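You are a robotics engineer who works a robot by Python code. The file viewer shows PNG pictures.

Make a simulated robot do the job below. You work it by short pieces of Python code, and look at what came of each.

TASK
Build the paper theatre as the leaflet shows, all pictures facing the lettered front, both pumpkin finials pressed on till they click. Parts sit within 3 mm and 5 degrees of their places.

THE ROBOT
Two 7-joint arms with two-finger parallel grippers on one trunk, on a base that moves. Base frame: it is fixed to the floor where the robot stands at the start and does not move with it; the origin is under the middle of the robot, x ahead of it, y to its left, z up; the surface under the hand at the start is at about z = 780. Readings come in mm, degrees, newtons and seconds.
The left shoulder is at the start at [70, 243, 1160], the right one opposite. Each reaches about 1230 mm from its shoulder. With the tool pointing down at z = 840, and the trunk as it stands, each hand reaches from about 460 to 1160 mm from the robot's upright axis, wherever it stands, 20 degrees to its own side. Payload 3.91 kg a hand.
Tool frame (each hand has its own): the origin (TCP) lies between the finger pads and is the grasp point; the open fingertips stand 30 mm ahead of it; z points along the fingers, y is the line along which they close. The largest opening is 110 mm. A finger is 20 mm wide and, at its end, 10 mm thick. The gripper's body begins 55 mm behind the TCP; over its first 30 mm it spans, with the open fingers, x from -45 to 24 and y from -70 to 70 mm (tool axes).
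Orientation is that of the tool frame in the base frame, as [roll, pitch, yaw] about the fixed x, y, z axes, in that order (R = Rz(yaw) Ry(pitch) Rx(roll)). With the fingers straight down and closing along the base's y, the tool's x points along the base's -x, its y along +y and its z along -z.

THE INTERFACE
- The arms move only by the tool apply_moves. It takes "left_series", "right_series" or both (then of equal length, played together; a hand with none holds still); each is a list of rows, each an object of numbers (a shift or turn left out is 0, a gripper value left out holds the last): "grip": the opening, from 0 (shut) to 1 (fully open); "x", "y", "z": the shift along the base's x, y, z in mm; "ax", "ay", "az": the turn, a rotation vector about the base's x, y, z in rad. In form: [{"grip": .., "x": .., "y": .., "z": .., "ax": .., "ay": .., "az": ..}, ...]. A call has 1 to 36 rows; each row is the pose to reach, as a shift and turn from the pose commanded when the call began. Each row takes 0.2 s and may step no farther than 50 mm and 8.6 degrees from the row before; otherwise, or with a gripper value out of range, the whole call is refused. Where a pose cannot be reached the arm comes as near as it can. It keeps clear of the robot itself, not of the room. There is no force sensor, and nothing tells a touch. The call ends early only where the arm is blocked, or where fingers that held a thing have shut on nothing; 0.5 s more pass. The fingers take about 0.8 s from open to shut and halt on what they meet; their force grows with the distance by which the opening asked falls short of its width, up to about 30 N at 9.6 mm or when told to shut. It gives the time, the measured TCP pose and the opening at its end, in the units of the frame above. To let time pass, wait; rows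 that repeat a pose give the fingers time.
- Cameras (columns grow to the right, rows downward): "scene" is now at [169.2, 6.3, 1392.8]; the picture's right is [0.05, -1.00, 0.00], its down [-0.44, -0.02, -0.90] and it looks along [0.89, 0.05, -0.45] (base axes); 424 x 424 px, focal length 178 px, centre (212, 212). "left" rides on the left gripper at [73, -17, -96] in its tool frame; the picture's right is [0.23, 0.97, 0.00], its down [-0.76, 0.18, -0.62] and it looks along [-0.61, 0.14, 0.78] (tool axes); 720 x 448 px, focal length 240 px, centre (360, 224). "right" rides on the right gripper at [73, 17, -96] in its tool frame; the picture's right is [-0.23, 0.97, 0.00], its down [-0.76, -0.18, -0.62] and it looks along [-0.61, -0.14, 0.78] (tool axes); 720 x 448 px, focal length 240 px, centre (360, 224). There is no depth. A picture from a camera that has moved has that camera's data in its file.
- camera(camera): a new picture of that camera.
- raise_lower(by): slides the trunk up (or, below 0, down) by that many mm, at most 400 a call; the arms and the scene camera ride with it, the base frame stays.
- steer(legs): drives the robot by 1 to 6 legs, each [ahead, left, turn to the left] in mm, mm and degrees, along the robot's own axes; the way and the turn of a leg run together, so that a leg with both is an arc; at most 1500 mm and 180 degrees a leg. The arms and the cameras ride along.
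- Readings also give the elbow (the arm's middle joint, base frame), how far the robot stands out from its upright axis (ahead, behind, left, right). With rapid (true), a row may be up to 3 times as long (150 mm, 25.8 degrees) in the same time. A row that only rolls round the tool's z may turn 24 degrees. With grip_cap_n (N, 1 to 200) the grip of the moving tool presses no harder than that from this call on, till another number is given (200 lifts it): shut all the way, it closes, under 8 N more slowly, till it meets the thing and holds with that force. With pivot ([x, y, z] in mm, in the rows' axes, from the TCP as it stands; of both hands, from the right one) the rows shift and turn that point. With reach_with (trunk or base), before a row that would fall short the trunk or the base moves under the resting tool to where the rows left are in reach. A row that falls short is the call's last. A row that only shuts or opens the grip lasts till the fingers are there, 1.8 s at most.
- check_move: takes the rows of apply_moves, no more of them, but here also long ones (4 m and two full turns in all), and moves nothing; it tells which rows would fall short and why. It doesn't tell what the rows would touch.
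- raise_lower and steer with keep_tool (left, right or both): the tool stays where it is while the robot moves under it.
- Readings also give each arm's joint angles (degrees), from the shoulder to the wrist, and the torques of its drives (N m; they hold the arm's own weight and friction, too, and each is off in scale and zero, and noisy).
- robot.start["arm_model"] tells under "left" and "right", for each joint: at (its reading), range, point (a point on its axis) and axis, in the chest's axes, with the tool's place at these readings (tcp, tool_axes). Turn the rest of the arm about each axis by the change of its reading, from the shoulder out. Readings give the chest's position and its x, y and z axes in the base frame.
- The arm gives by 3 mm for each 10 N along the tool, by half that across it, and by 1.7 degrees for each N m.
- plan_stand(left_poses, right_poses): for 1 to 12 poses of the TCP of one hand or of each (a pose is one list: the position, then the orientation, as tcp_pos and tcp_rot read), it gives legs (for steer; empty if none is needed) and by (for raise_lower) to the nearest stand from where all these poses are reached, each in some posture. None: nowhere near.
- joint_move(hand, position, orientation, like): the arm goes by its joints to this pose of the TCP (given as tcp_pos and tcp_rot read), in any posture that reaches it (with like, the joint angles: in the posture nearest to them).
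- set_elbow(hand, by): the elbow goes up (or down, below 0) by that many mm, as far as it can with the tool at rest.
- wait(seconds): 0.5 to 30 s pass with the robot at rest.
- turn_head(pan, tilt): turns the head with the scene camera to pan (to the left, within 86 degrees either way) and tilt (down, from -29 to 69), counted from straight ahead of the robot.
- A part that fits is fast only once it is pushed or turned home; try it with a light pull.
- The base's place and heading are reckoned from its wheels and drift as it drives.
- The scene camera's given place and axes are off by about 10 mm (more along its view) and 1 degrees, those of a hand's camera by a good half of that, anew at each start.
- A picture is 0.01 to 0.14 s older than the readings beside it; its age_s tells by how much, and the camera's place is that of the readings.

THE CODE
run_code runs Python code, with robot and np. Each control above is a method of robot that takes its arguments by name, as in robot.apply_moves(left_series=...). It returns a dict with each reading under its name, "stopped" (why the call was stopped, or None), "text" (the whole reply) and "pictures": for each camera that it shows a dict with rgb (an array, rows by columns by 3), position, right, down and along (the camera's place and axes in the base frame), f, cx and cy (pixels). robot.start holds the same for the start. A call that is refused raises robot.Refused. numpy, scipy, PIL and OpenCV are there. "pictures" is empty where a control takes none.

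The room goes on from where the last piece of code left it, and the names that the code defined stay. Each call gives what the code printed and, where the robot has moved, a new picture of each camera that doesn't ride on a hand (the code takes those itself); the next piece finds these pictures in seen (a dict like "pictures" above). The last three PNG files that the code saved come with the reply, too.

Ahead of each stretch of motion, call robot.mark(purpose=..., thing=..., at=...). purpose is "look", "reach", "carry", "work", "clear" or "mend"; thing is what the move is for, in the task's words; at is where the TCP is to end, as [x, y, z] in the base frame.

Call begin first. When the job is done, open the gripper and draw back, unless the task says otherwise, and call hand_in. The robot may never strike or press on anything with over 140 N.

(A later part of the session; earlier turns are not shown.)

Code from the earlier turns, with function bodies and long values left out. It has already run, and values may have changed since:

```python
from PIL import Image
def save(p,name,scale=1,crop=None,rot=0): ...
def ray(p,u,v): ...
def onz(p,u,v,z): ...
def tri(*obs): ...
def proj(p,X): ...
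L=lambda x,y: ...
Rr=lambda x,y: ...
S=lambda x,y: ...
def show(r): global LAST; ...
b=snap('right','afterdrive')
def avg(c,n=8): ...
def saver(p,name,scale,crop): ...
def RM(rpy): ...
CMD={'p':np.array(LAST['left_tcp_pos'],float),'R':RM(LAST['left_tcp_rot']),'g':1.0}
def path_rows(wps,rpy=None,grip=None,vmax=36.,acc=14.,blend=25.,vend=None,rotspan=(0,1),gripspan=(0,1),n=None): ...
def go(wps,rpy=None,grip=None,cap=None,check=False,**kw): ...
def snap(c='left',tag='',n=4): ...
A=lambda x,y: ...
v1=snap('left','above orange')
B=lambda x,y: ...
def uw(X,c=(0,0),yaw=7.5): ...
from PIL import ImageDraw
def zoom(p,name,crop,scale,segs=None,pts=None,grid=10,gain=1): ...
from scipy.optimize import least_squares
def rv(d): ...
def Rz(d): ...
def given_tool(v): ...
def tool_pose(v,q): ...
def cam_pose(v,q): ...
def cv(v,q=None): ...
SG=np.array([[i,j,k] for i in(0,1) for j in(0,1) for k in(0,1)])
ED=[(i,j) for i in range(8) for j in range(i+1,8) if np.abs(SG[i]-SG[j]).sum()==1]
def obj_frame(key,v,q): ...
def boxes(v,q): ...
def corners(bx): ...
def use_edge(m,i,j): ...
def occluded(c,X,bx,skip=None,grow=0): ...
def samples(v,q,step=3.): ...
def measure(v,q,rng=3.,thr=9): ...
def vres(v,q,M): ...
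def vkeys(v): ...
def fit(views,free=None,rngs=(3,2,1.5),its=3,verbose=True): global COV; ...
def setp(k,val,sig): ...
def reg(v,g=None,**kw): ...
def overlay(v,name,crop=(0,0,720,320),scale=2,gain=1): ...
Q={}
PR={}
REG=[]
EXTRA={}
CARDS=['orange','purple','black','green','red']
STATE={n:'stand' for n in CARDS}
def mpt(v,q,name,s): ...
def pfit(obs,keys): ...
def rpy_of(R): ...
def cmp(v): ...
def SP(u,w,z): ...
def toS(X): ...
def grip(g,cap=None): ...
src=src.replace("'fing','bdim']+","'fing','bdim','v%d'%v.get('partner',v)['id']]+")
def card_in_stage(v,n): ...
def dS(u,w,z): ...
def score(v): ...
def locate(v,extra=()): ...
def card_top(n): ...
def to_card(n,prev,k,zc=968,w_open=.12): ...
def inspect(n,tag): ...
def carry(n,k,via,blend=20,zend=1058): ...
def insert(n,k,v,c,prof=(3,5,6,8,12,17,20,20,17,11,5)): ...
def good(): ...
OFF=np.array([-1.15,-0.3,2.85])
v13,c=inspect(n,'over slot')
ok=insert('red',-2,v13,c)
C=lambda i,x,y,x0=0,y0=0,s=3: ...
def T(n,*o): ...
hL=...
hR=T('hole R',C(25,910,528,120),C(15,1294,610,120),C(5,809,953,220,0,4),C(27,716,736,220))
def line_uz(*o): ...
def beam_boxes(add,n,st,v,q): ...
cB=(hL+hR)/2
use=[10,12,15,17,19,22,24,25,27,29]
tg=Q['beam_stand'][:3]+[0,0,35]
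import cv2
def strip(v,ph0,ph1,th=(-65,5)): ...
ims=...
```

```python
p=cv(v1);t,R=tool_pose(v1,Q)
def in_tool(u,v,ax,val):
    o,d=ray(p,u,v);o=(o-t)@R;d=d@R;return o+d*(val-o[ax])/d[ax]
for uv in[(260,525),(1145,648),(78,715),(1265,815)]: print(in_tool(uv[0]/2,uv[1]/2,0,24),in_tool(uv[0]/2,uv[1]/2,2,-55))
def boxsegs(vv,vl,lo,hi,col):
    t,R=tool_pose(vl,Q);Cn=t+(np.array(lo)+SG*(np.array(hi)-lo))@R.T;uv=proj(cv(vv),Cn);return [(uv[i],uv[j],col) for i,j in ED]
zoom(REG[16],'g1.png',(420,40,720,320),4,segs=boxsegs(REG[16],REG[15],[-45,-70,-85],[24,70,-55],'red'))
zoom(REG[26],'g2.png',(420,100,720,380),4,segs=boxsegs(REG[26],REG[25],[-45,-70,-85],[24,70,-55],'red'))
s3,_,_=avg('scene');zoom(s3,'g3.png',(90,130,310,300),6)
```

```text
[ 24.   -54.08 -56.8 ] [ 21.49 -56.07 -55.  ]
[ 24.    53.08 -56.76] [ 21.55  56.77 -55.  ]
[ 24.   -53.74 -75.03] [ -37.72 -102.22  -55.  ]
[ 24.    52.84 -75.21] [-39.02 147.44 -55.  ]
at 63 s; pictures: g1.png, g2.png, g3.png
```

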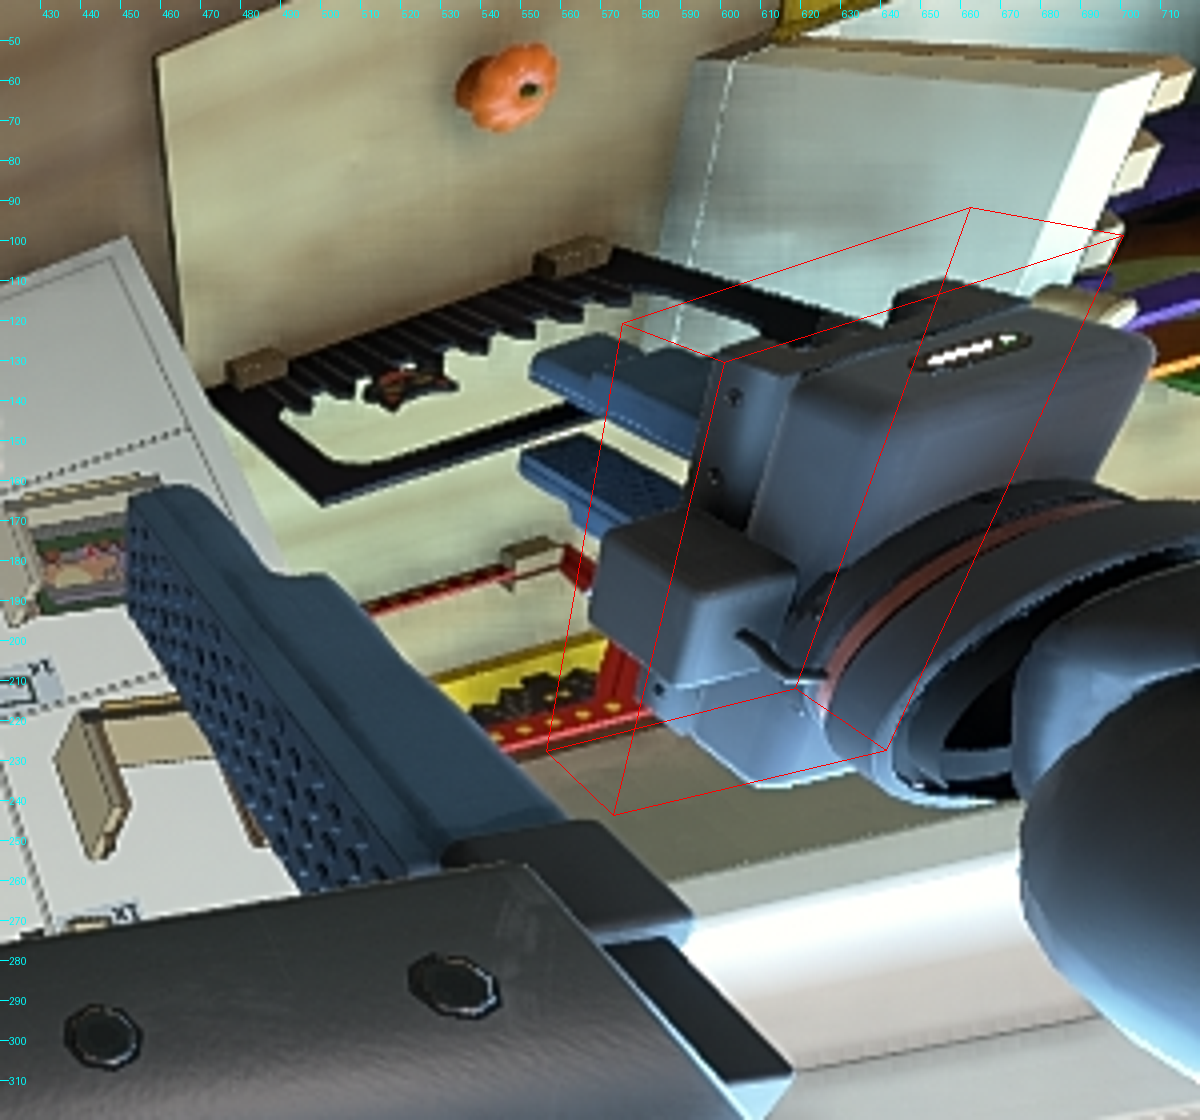

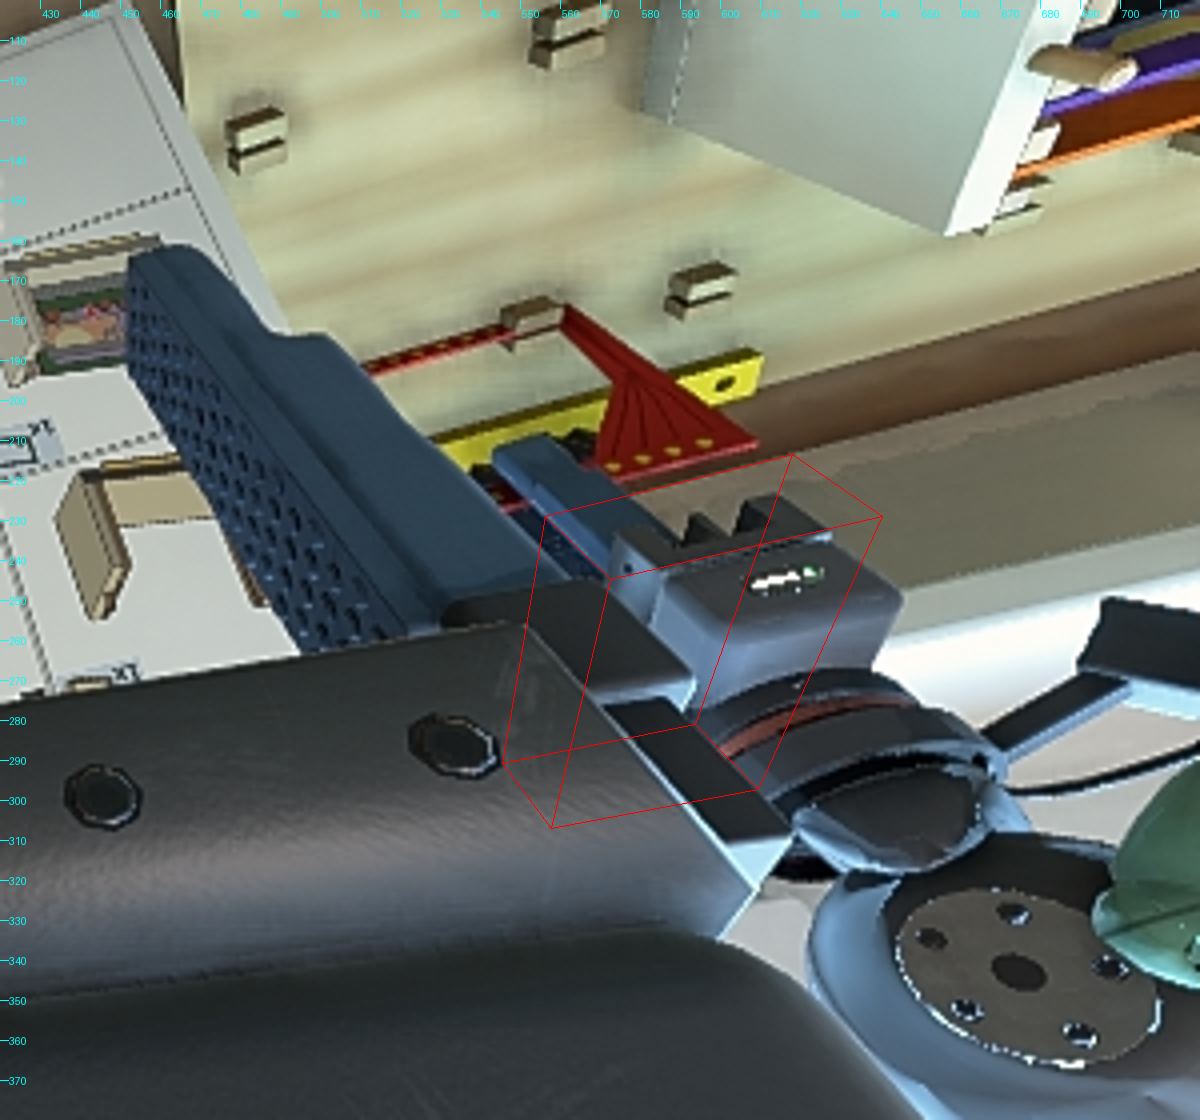

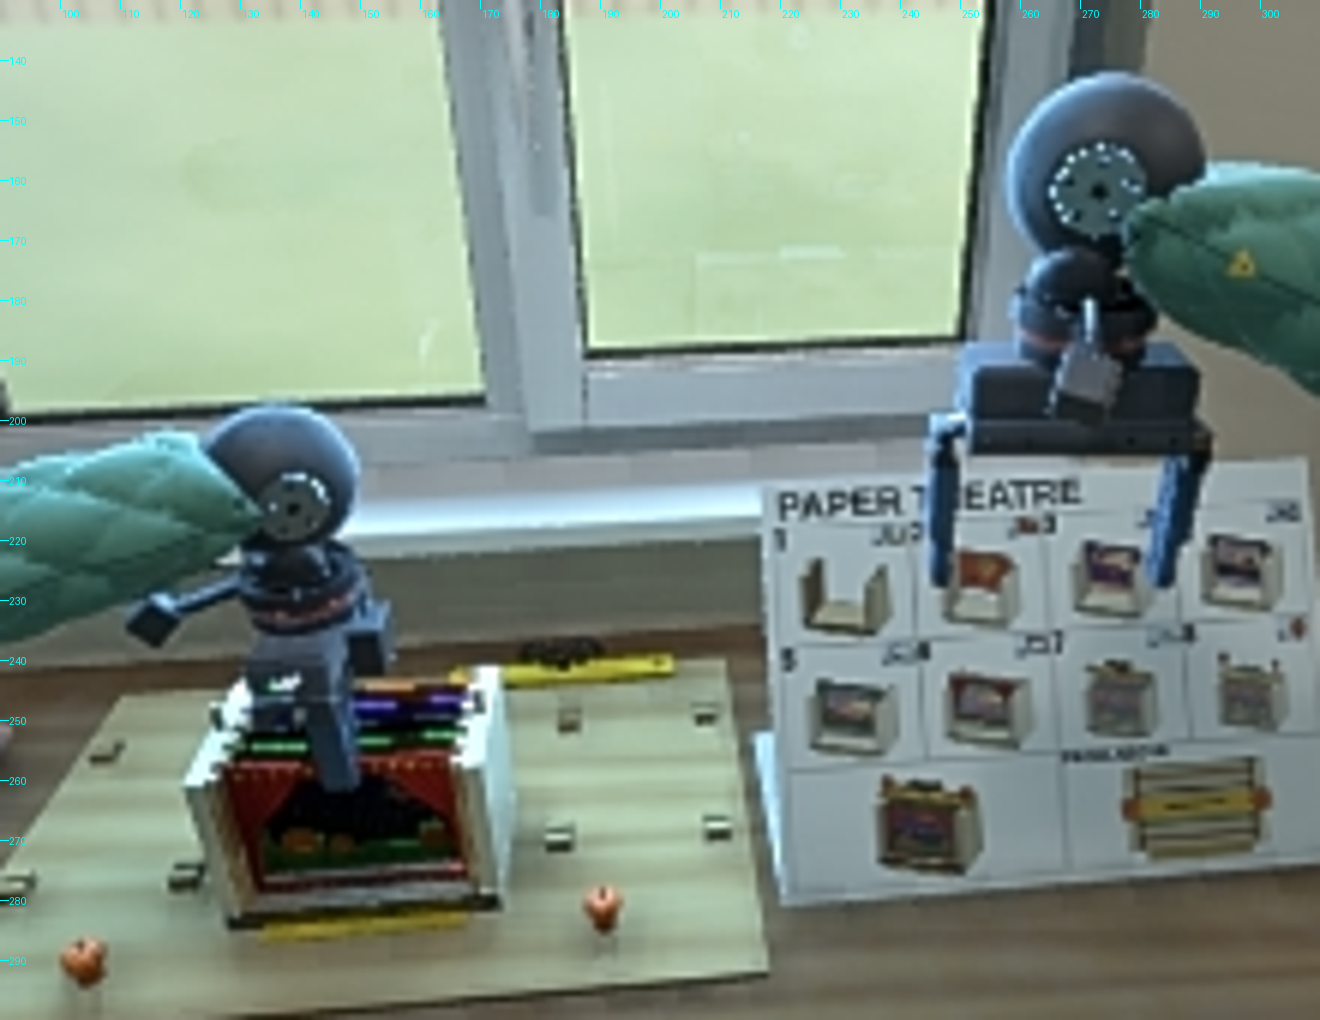

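```python
robot.mark(purpose='clear',thing='red picture',at=(CMD['p']+[0,0,40]).round(1).tolist())
grip(.112)
STATE['red']='slot';setp('red_slot',[-40.1,0,0,0,0,0],[1,2,3,.5,.5,.5])
robot.mark(purpose='reach',thing='beam with the bat',at=SP(210.8,-124.7,832.7).round(1).tolist())
r=go([np.r_[CMD['p'][:2],978],SP(110,-85,978)-OFF,SP(200.3,-124.7,899)-OFF,SP(210.8,-124.7,832.7)-OFF],[171,0,97.5],grip=.26,gripspan=(.2,1),rotspan=(.15,.7),blend=[20,40,25],vmax=34,acc=11)
v14=locate(reg(snap('left','beam pregrasp')));w14=locate(reg(snap('right','beam pregrasp')))
fit([v14],free=['v%d'%v14['id']],rngs=(1.2,),verbose=());cmp(v14)
t,R=tool_pose(v14,Q);print('beam top in tool',(Q['beam_stand'][:3]-t)@R,toS(t))
overlay(v14,'o.png',(180,0,660,320),3);zoom(w14,'o2.png',(420,40,720,320),3)
```

```text
{'stopped': None, 'clock': 63.6, 'left_tcp_pos': [859.0, 141.8, 934.0], 'left_tcp_rot': [-180.0, -0.2, 97.3], 'left_grip_width': 11.7, 'left_joint angles': [79.3, 58.4, -79.5, 115.2, 85.0, -93.4, -26.4], 'left_joint torques': [36.97, 5.85, 15.35, -0.28, 0.06, -0.61, 0.11], 'left_elbow': [541.9, 533.3, 1103.2], 'chest position': [170.7, -146.8, 1152.8]}
{'stopped': None, 'clock': 67.8, 'left_tcp_pos': [1123.9, 52.2, 831.8], 'left_tcp_rot': [171.1, 0.1, 97.7], 'left_grip_width': 29.1, 'left_joint angles': [77.5, 33.4, -82.9, 76.5, 72.6, -81.6, -38.9], 'left_joint torques': [53.5, 4.14, 15.32, 0.87, -0.05, -0.58, 0.09], 'left_elbow': [689.8, 360.9, 1057.4], 'chest position': [172.9, -149.5, 1154.4]}
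rows 15 cmd [1124.46   52.07  829.85] err [-0.56  0.13  1.95]
beam pregrasp cam in tool [ 73.67 -17.72 -97.55]
beam pregrasp cam in tool [ 72.1   16.33 -95.43]
30 beam pregrasp fit-cmd [-0.84  0.01  3.58] [0.05 0.33 0.01] | cam-cmd [-1.73  0.16  3.68] [0.07 0.34 0.01] | read-cmd [-0.56  0.13  1.95] [0.1 0.1 0.2]
beam top in tool [-0.09  0.94 36.65] [ 211.14 -124.43  833.43]
at 68 s; pictures: scene, o.png, o2.png
```

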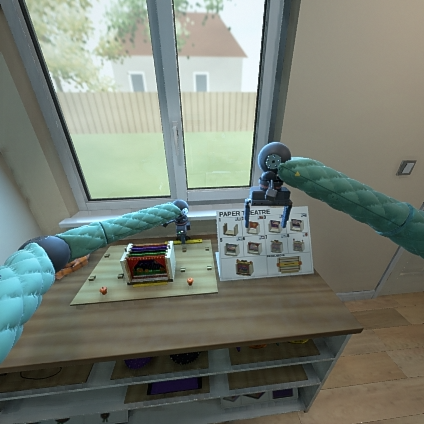

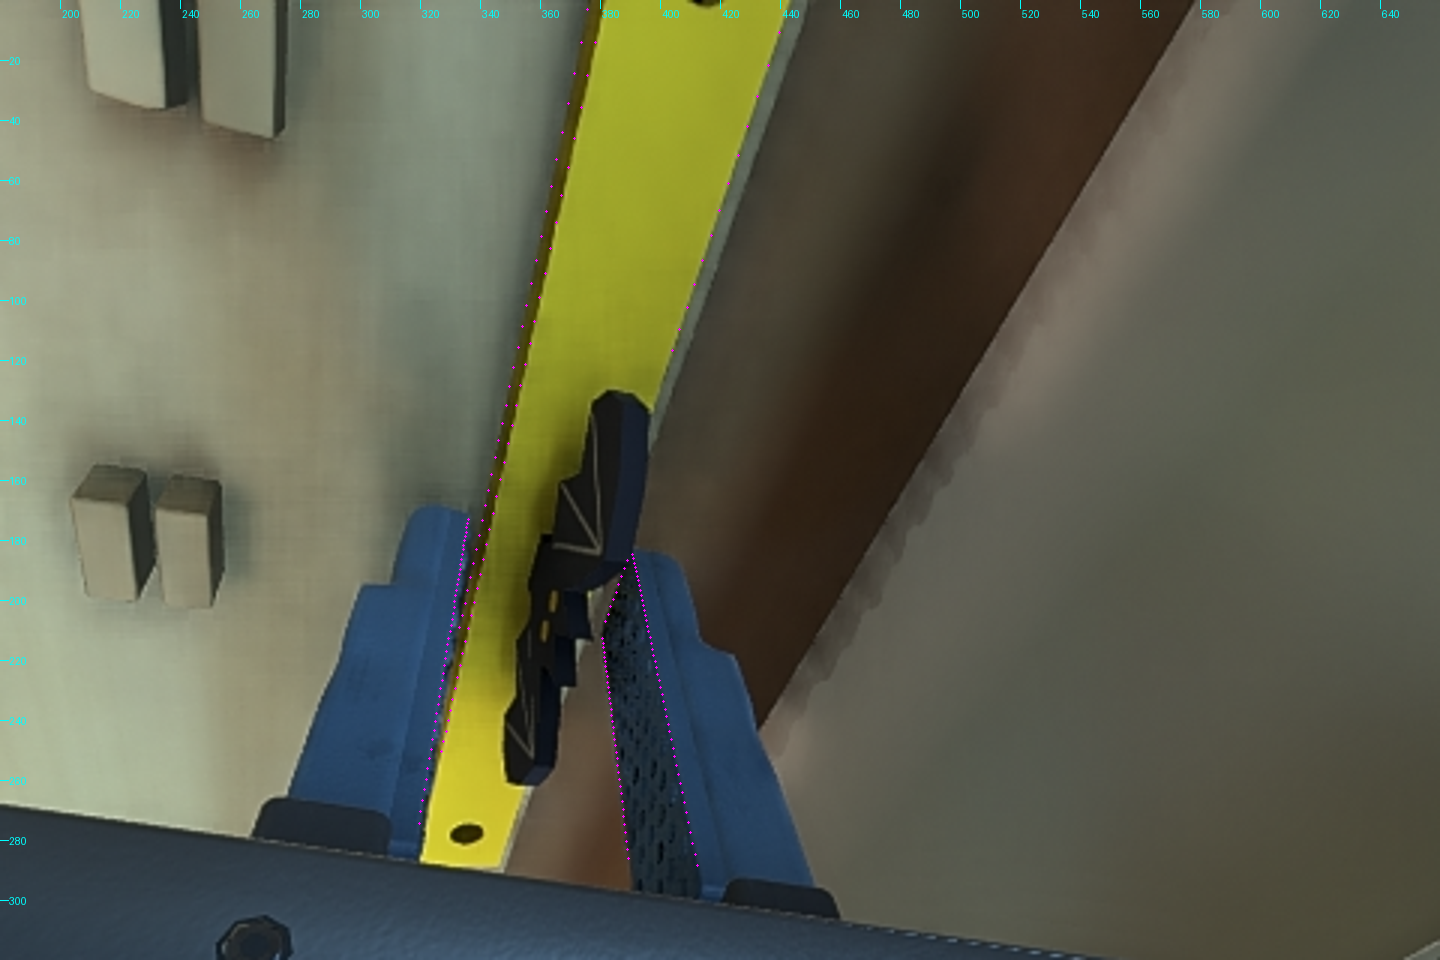

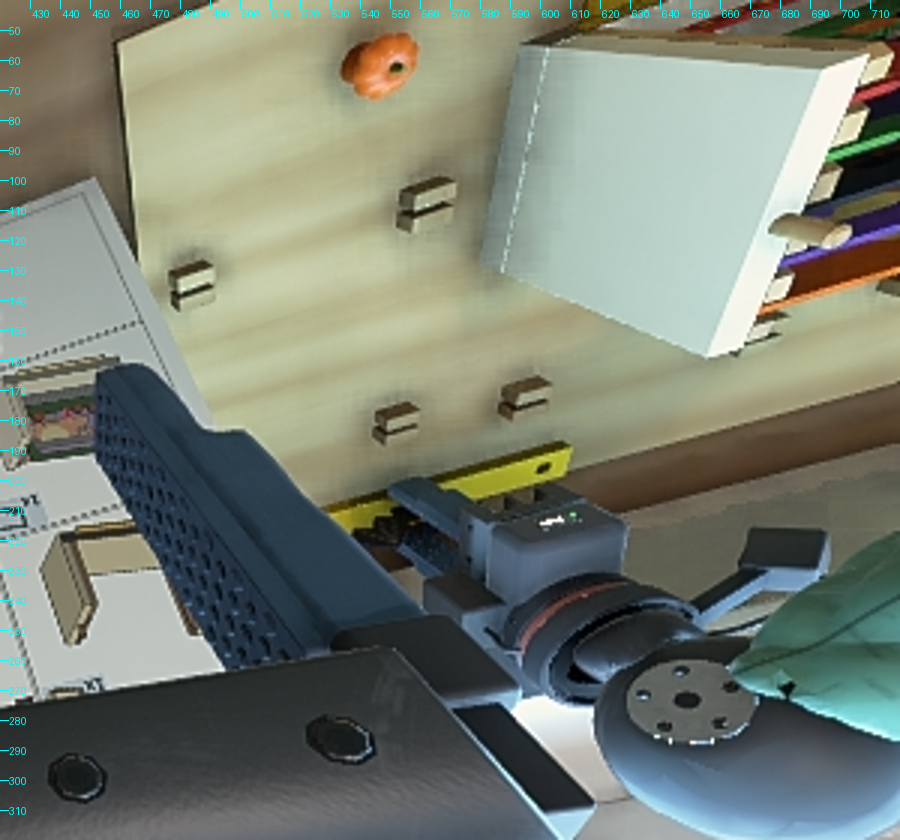

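```python
r=grip(0,cap=25)
g_=snap('left','beam gripped');zoom(g_,'o0.png',(260,0,480,320),3)
assert 1<r['left_grip_width']<6
robot.mark(purpose='carry',thing='beam with the bat',at=SP(0,0,965).round(1).tolist())
r=go([SP(197,-124.7,885)-OFF,SP(120,-80,1001)-OFF,SP(5,-3,1001)-OFF,SP(0,0,990)-OFF],[180,0,97.3],rotspan=(.2,.75),blend=[20,40,15],vmax=34,acc=11)
STATE['beam']='hand';setp('beam_hand',[0,0,-34.8,0,0,0],[1,1.5,1.5,1,1,1])
v15=locate(reg(snap('left','beam over pegs')));w15=locate(reg(snap('right','beam over pegs'),partner=v15))
overlay(v15,'o.png',(180,0,600,320),3);overlay(w15,'o2.png',(620,40,720,180),7)
```

```text
{'stopped': None, 'clock': 69.0, 'left_tcp_pos': [1122.0, 51.2, 833.4], 'left_tcp_rot': [170.8, 0.1, 97.5], 'left_grip_width': 4.0, 'left_joint angles': [77.5, 33.5, -82.8, 76.8, 72.3, -81.5, -38.7], 'left_joint torques': [51.41, 2.98, 14.01, 0.5, 0.0, -0.55, 0.08], 'left_elbow': [692.0, 363.0, 1057.0], 'chest position': [172.5, -149.5, 1154.5]}
beam gripped cam in tool [ 73.71 -16.48 -96.71]
{'stopped': None, 'clock': 72.9, 'left_tcp_pos': [898.7, 148.5, 990.2], 'left_tcp_rot': [-179.9, -0.2, 97.2], 'left_grip_width': 4.0, 'left_joint angles': [82.5, 56.0, -76.8, 109.7, 87.9, -98.0, -29.6], 'left_joint torques': [39.86, 3.96, 15.65, -1.43, -0.07, -0.66, 0.15], 'left_elbow': [565.3, 523.3, 1120.0], 'chest position': [170.9, -147.0, 1154.0]}
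rows 14 cmd [899.48 148.86 987.15] err [-0.78 -0.36  3.05]
beam over pegs cam in tool [ 73.16 -18.08 -96.61]
beam over pegs cam in tool [ 73.2   15.03 -95.73]
at 73 s; pictures: scene, o0.png, o.png, o2.png
```

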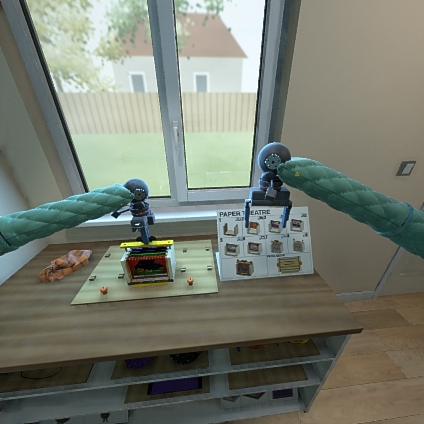

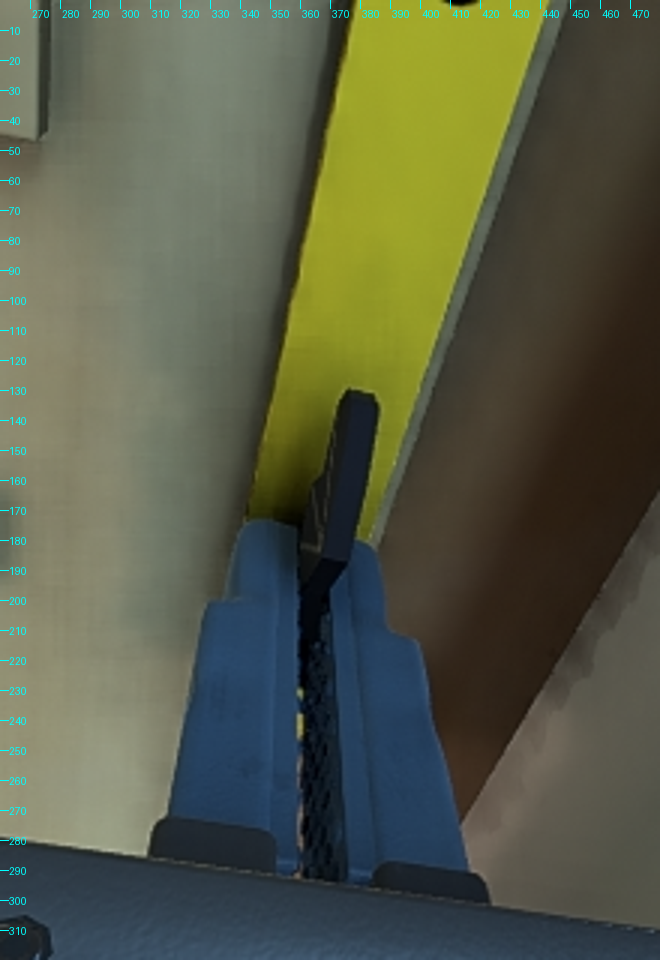

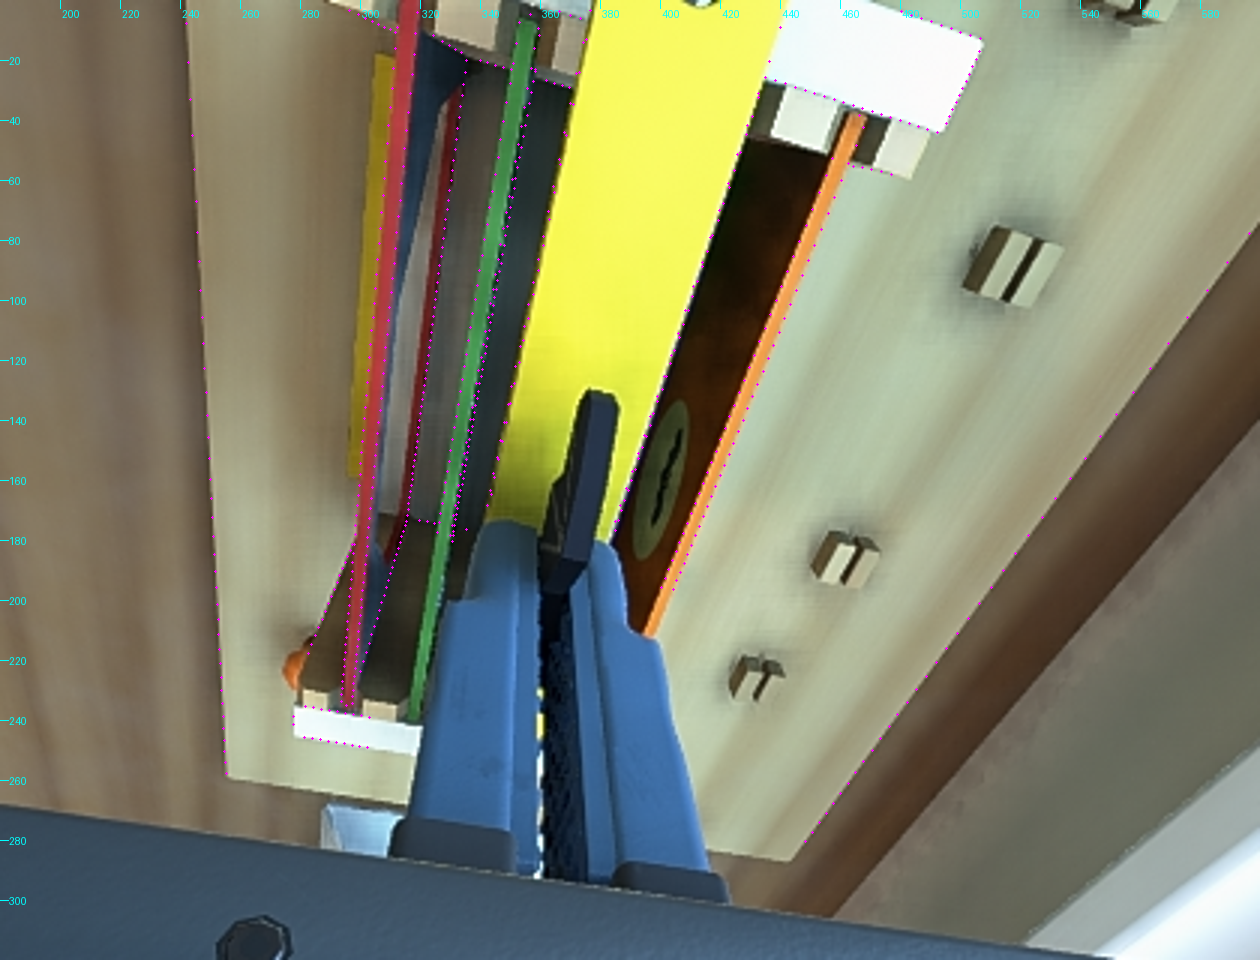

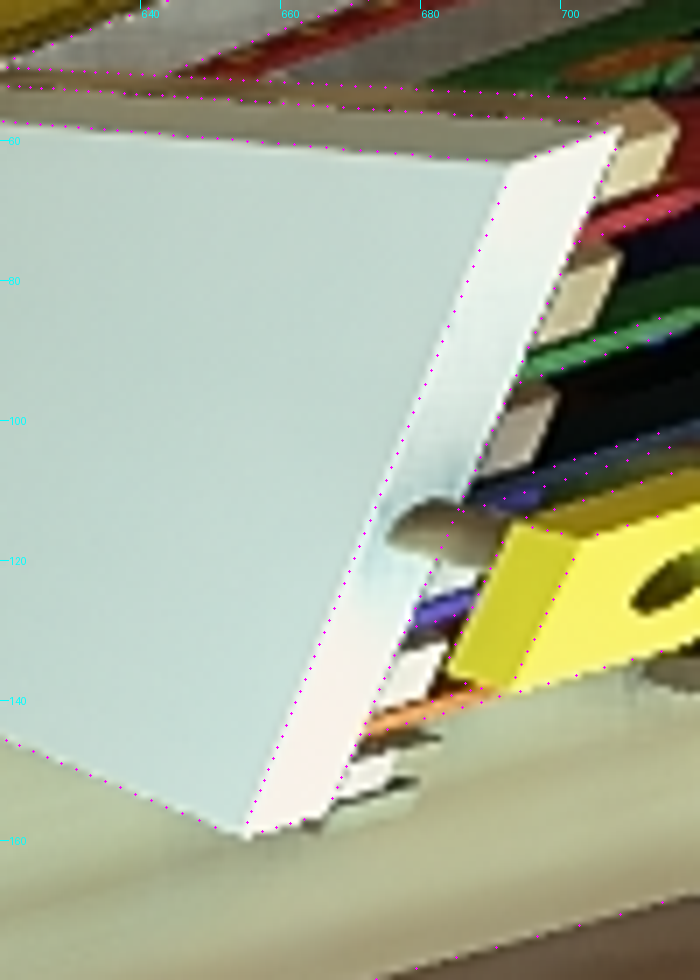

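```python
old=src[src.index("            if min((A_-c)@p['along']"):src.index("            if b[5].startswith('rib') and ax==2")]
new='''            td=np.linspace(0,1,201);Xd=A_+(B_-A_)*td[:,None];zd=(Xd-c)@p['along'];ud=proj(p,Xd)
            mk=(zd>10)&(ud[:,0]>0)&(ud[:,0]<720)&(ud[:,1]>0)&(ud[:,1]<448)
            if mk.sum()<3:continue
            td=td[mk];ud=ud[mk];pa,pb=ud[0],ud[-1];ln=np.linalg.norm(pb-pa)
            if ln<3:continue
            n=min(int(ln/step),60) or 1;t=(np.arange(n)+.5)/n
            if ln>8:t=t[(t*ln>1.5)&((1-t)*ln>1.5)]
            else:t=np.array([.5])
            t=np.interp(t*ln,np.linalg.norm(ud-pa,axis=1),td)
'''
src=src.replace(old,new);exec(src)
PR['beam_hand'][1][:]=[.5,.6,1,.5,.5,.5]
fit([v14,v15,w15],free=['v%d'%v15['id'],'v%d'%w15['id'],'beam_hand']+[n+'_slot' for n in CARDS],rngs=(1.5,1.2,1.2),verbose=True);cmp(v15)
def beam_report(v):
    o,R=obj_frame('beam_'+v['state']['beam'],v,Q)
    H=np.array([toS(o+R@[0,s_*88.3,-9.3]) for s_ in(1,-1)]);print('hole bottoms',H);return H
H=beam_report(v15)
ang=np.linspace(0,2*np.pi,24,endpoint=False)
def circ(o,R,c,r): return o+(np.array(c)+np.stack([r*np.cos(ang),r*np.sin(ang),0*ang],1))@R.T
def circs(v):
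    pts=[];o,R=obj_frame('stage',v,Q)
    for s_ in(1,-1):
        for z,r_ in[(0,4),(19,3)]: pts+=[(*u,'red') for u in proj(cv(v),circ(o,R,[0,s_*88.3,z],r_))]
    if 'beam' in v['state']:
        o,R=obj_frame('beam_'+v['state']['beam'],v,Q)
        for s_ in(1,-1):
            for z in(0,-9.3):pts+=[(*u,'blue' if z==0 else 'cyan') for u in proj(cv(v),circ(o,R,[0,s_*88.3,z],4.3))]
    return pts+[(u[0],u[1],'magenta') for u in samples(v,Q,2)[1]]
zoom(v15,'o.png',(370,0,450,40),14,pts=circs(v15));zoom(w15,'o2.png',(665,95,720,150),16,pts=circs(w15));zoom(v13,'o3.png',(420,5,470,45),16,pts=circs(v13))
```

```text
med res [(30, 232, 0.17), (32, 766, 0.14), (33, 592, 0.14)]
orange_slot [39.62  0.73  0.28 -0.09 -0.    0.02] +- [0.5  0.19 1.1  0.46 0.5  0.25]
purple_slot [19.46 -0.    0.67 -0.08  0.01  0.06] +- [0.48 2.   1.36 0.47 0.5  0.33]
black_slot [ 0.03  0.    0.24 -0.01 -0.01  0.01] +- [0.91 2.   1.56 0.49 0.5  0.47]
green_slot [-20.33  -0.15   0.89   0.02   0.19  -0.08] +- [0.18 0.18 0.86 0.48 0.18 0.16]
red_slot [-39.7   -0.37   0.4   -0.01   0.04   0.02] +- [0.16 0.67 0.65 0.42 0.14 0.14]
beam_hand [  0.18   0.18 -34.84  -0.01  -0.15  -0.02] +- [0.14 0.48 0.44 0.27 0.42 0.13]
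v32 [ 0.61  0.66 -0.28  0.02 -0.01 -0.15] +- [0.17 0.15 0.18 0.07 0.07 0.05]
v33 [-0.49  1.16 -0.13  0.02  0.01 -0.03] +- [0.59 0.67 0.63 0.09 0.08 0.08]
32 beam over pegs fit-cmd [-1.14  0.26  3.46] [ 0.05 -0.17 -0.21] | cam-cmd [-1.75 -0.41  3.74] [ 0.07 -0.15 -0.06] | read-cmd [-0.78 -0.36  3.05] [ 0.1 -0.2 -0.1]
hole bottoms [[  0.64  89.16 946.71]
 [ -0.16 -87.44 946.23]]
at 73 s; pictures: o.png, o2.png, o3.png
```

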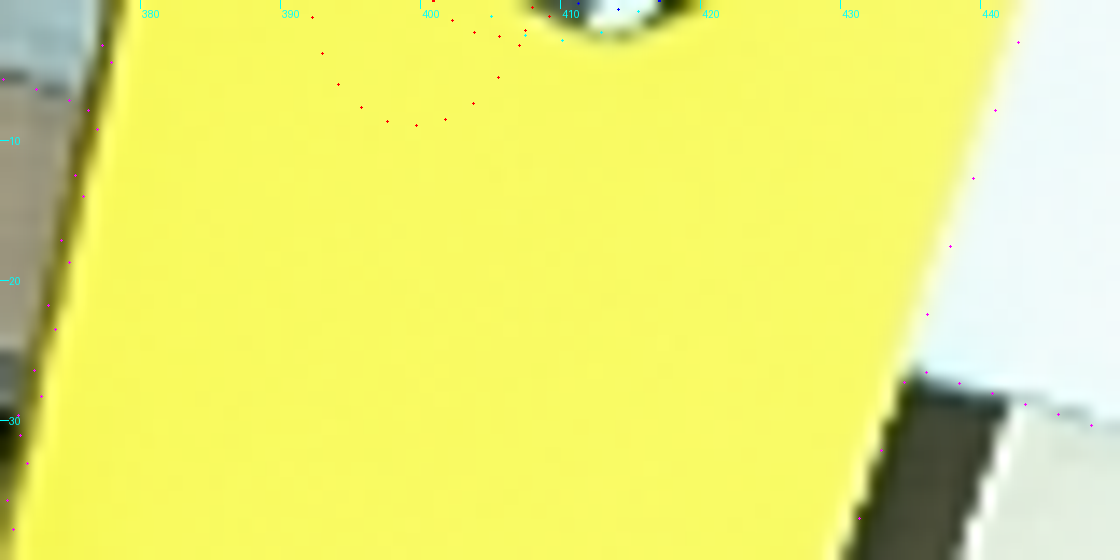

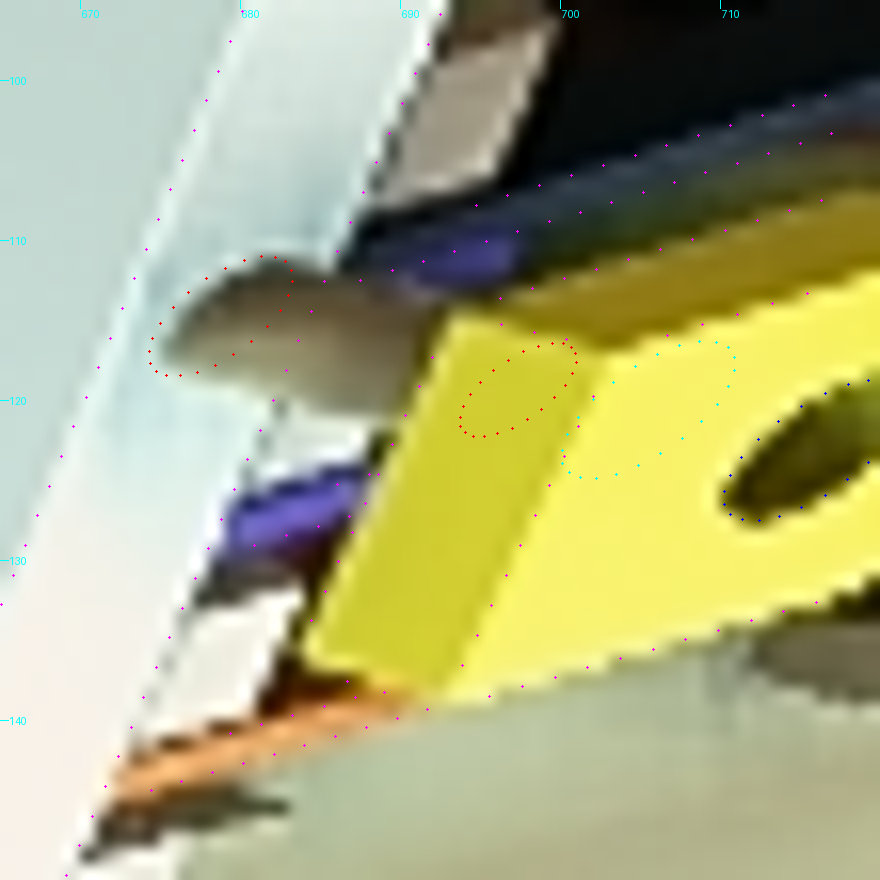

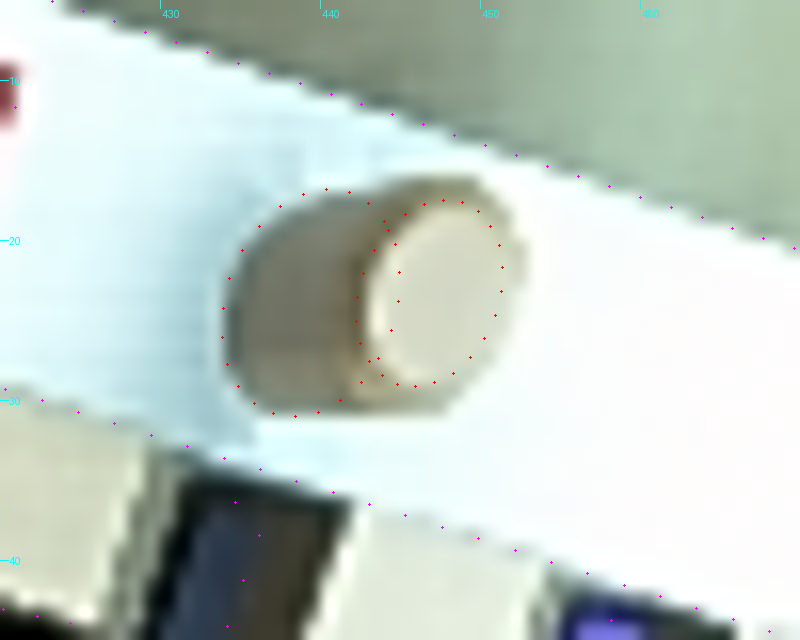

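```python
p0=CMD['p'].copy()
r=go([p0+dS(-.25,-.6,-2.5),p0+dS(-.25,-.5,-25.4)],[180,0,97.48],rotspan=(0,.15),vmax=5,acc=4,blend=1)
v16=locate(reg(snap('left','beam down')));w16=locate(reg(snap('right','beam down'),partner=v16))
fit([v16,w16],free=['v%d'%v16['id'],'v%d'%w16['id'],'beam_hand'],rngs=(2,1.2,1.2),verbose=['beam_hand']);cmp(v16);beam_report(v16)
zoom(v16,'o.png',(220,0,560,320),3,pts=circs(v16));zoom(w16,'o2.png',(640,80,720,170),10,pts=circs(w16))
# pumpkins, from stored pictures
def pcen(v,X,rad=26):
    p=cv(v);uv=proj(p,X);sc=240/((X-p['position'])@p['along']);h=int(rad*sc*1.3)
    x0,y0=int(uv[0])-h,int(uv[1])-h;return (x0,y0,x0+2*h,y0+2*h)
pl=T('stem L',C(2,207,465,240,0,4),C(4,229,466,180),C(1,1335,58),C(0,924,368))
pr=T('stem R',C(15,400,266,120),C(29,246,790,220),C(0,214,316),C(6,156,189,500))
tiles=[]
for X,ids in[(pl,[0,1,2,4]),(pr,[0,3,15,29])]:
    row=[]
    for i in ids:
        cr=pcen(REG[i],X-[0,0,17]);row.append(np.array(Image.fromarray(REG[i]['rgb']).crop(cr).resize((350,350),Image.BICUBIC)))
    tiles.append(np.hstack(row))
Image.fromarray(np.vstack(tiles)).save('pk.png')
```

```text
{'stopped': None, 'clock': 74.5, 'left_tcp_pos': [897.6, 147.0, 964.4], 'left_tcp_rot': [-179.9, 0.0, 97.6], 'left_grip_width': 4.0, 'left_joint angles': [80.7, 56.0, -77.3, 109.8, 86.4, -96.3, -29.2], 'left_joint torques': [38.2, 5.01, 15.23, -0.71, -0.09, -0.81, 0.11], 'left_elbow': [558.9, 520.0, 1108.5], 'chest position': [170.9, -147.0, 1154.0]}
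rows 7 cmd [899.29 148.34 961.75] err [-1.69 -1.34  2.65]
beam down cam in tool [ 72.86 -16.18 -97.67]
beam down cam in tool [ 73.23  14.8  -95.83]
med res [(34, 792, 0.15), (35, 607, 0.15)]
beam_hand [  0.19   0.15 -34.94  -0.17  -0.24  -0.06] +- [0.14 0.48 0.43 0.28 0.43 0.12]
34 beam down fit-cmd [-0.94 -0.39  3.86] [ 0.1  -0.06  0.09] | cam-cmd [-0.89 -1.49  4.4 ] [0.17 0.08 0.17] | read-cmd [-1.69 -1.34  2.65] [0.1  0.   0.12]
hole bottoms [[ -0.18  87.86 921.2 ]
 [  0.38 -88.74 921.54]]
stem L [-84.26 172.93 817.69] [1.1, 1.2, 0.2, 0.6]
stem R [ -74.48 -168.8   819.99] [0.4, 0.5, 0.6, 0.5]
at 75 s; pictures: scene, o.png, o2.png, pk.png
```

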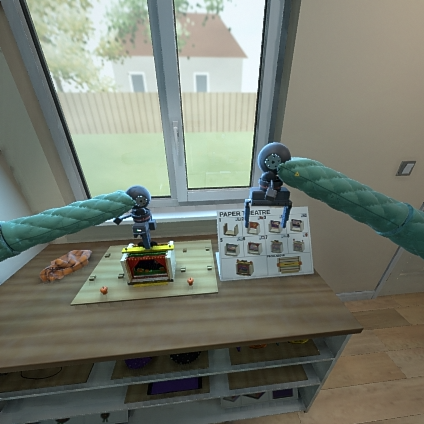

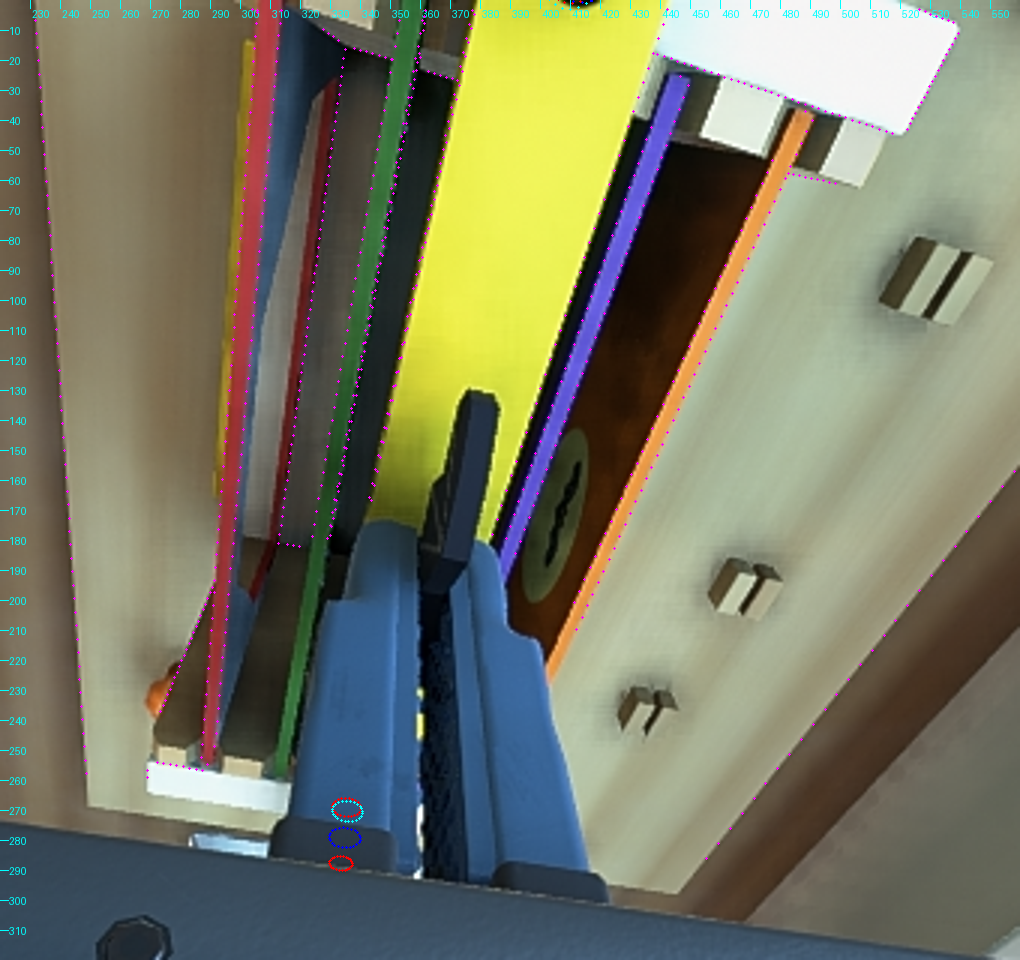

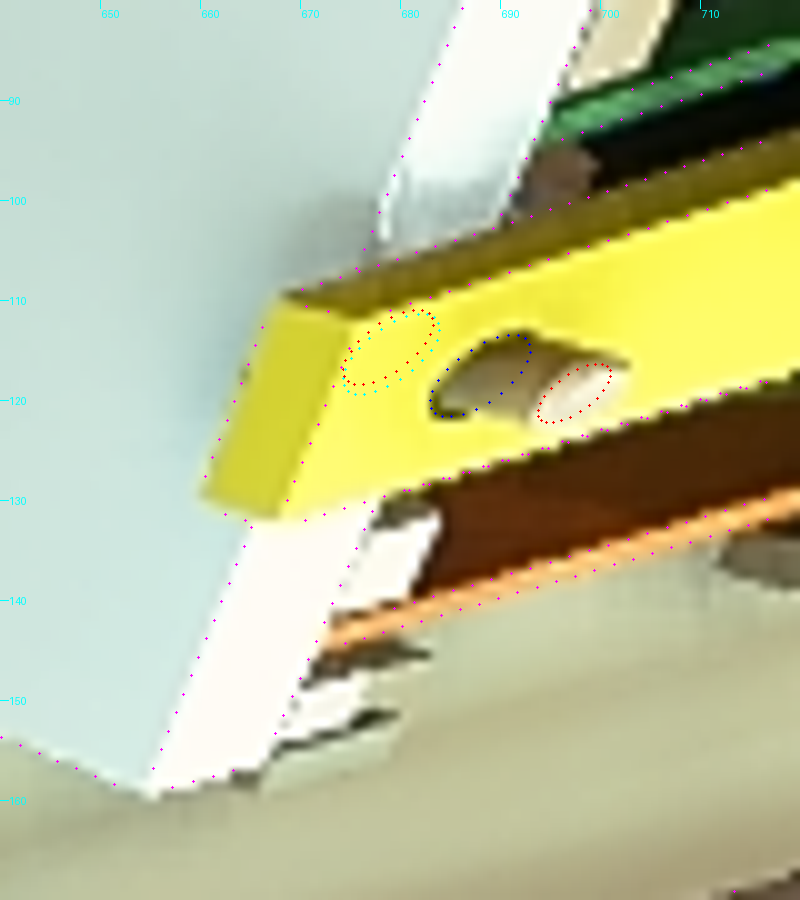

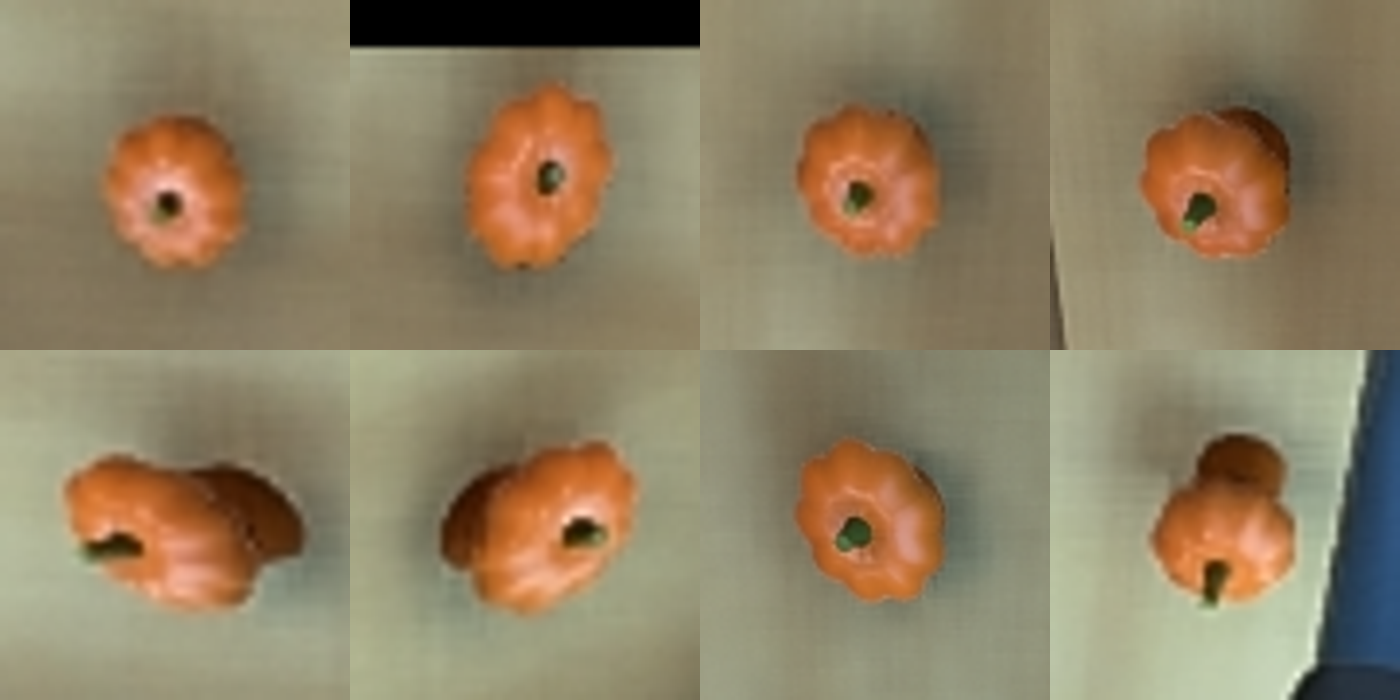

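```python
def outline(v,X,rad=30,thr=None,excl=None):
    x0,y0,x1,y1=pcen(v,X,rad);x0=max(x0,0);y0=max(y0,0)
    im=v['rgb'][y0:y1,x0:x1].astype(np.float32);K=4
    im=cv2.resize(im,None,fx=K,fy=K,interpolation=cv2.INTER_LINEAR)
    m=((im[...,0]-im[...,1])/(im[...,0]+im[...,1]+10)>(thr or .13)).astype(np.uint8)
    cs,_=cv2.findContours(m,cv2.RETR_EXTERNAL,cv2.CHAIN_APPROX_NONE);c_=max(cs,key=cv2.contourArea)[::4,0]
    return (c_+.5)/K+[x0,y0]
def sil(p,uv,o,R,sh):
    rb,zc,hb,rc,hc=sh
    d=p['along']+np.outer((uv[:,0]-360)/240,p['right'])+np.outer((uv[:,1]-224)/240,p['down']);d=d@R;d/=np.linalg.norm(d,axis=1)[:,None];c_=(p['position']-o)@R
    S_=np.array([1,1,rb/hb]);ce=(c_-[0,0,zc])*S_;de=d*S_;de/=np.linalg.norm(de,axis=1)[:,None]
    d1=np.linalg.norm(np.cross(ce,de),axis=1)-rb
    zz=np.linspace(0,hc,12);Pz=c_[None,None,:2]+d[:,None,:2]*((zz[None]-c_[2])/d[:,2:3])[...,None]
    d2=np.linalg.norm(Pz,axis=2).min(1)-rc
    return np.minimum(d1,d2)
zm=Q['mat'][2]
data=[(0,REG[i],outline(REG[i],pl-[0,0,12])) for i in[0,1,2,4]]+[(1,REG[i],outline(REG[i],pr-[0,0,12])) for i in[0,3,6,15,27,29,31]]
def f(x): return np.concatenate([sil(cv(v),uv,np.r_[x[2*k:2*k+2],zm],np.eye(3),[*x[4:8],14]) for k,v,uv in data])
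rr=least_squares(f,np.r_[pl[:2],pr[:2],14,20,10,9.5],loss='cauchy',f_scale=.6)
PL=np.r_[rr.x[:2],zm];PRt=np.r_[rr.x[2:4],zm];SH=[*rr.x[4:],14]
print(toS(PL),toS(PRt),np.array(SH),np.median(np.abs(rr.fun)))
print('stem tip',tri((cv(REG[29]),220+245/3,795/3),(cv(REG[15]),120+397/3,269/3))[0])
tiles=[]
for k,v,uv in data:
    o=[PL,PRt][k];cr=pcen(v,o+[0,0,17],22);im=Image.fromarray(v['rgb']).crop(cr).resize((300,300),Image.BICUBIC);d=ImageDraw.Draw(im);s_=300/(cr[2]-cr[0])
    for u in np.vstack([proj(cv(v),circ(o,np.eye(3),[0,0,0],SH[3])),proj(cv(v),circ(o,np.eye(3),[0,0,SH[1]],SH[0]))]):
        x,y=(u-cr[:2])*s_;d.ellipse([x-1,y-1,x+1,y+1],fill='blue')
    tiles.append(np.array(im))
tiles.append(tiles[-1]*0)
Image.fromarray(np.vstack([np.hstack(tiles[i:i+4]) for i in(0,4,8)])).save('pk.png')
```

```text
[-84.05 173.05 787.75] [ -74.43 -167.25  787.75] [13.07 19.17  8.56  8.03 14.  ] 0.3272767222927069
stem tip [846.26 -27.99 822.83]
at 75 s; pictures: pk.png
```

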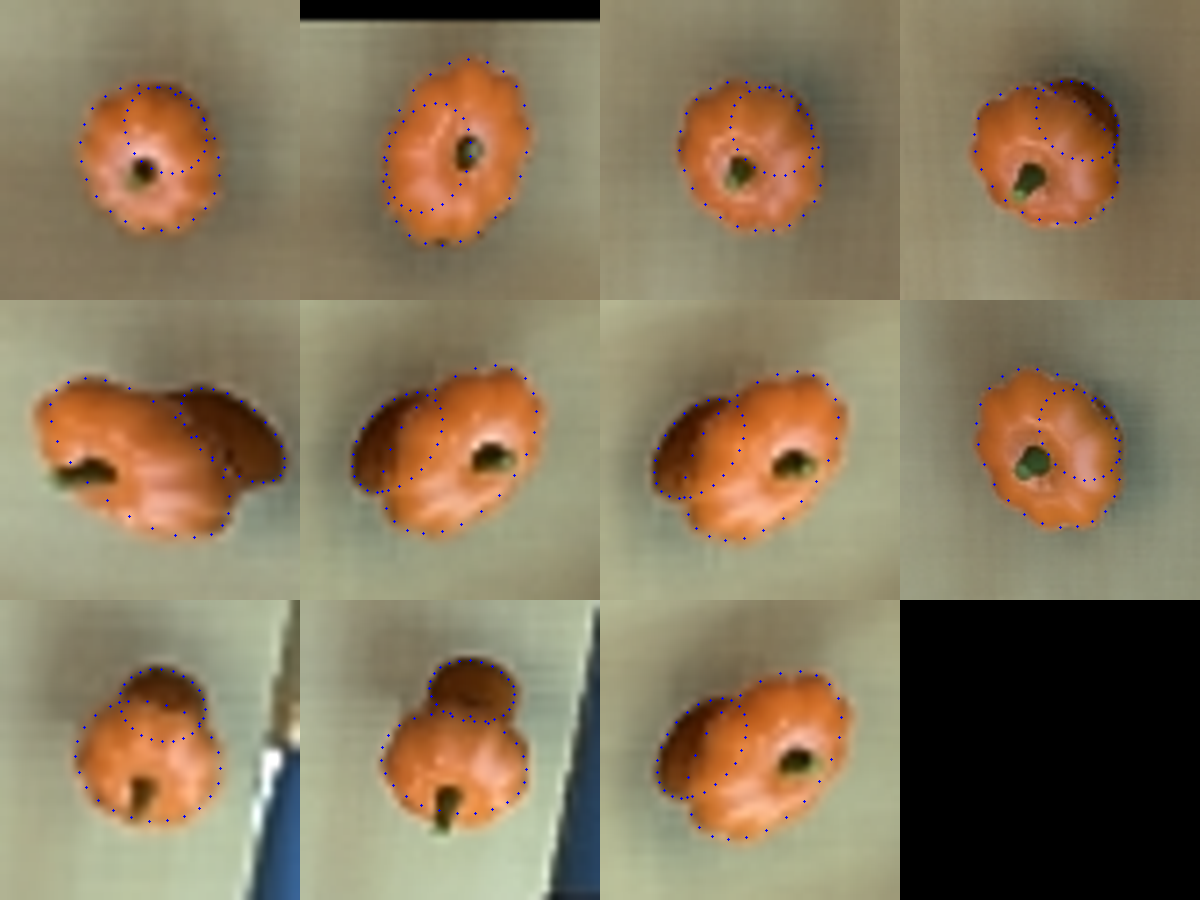

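```python
lo,hi=[55,-37,-128],[105,3,-80]
zoom(REG[31],'g1.png',(600,180,720,280),8,segs=boxsegs(REG[31],REG[30],lo,hi,'red'))
zoom(REG[26],'g2.png',(620,210,720,310),8,segs=boxsegs(REG[26],REG[25],lo,hi,'red'))
tg=PRt+[0,0,37]
go([CMD['p']+dS(0,-12,36),np.r_[(tg-OFF)[:2],985],tg-OFF],[180,0,97.3],check=True)
```

```text
13 every row is in reach
at 75 s; pictures: scene, g1.png, g2.png
```

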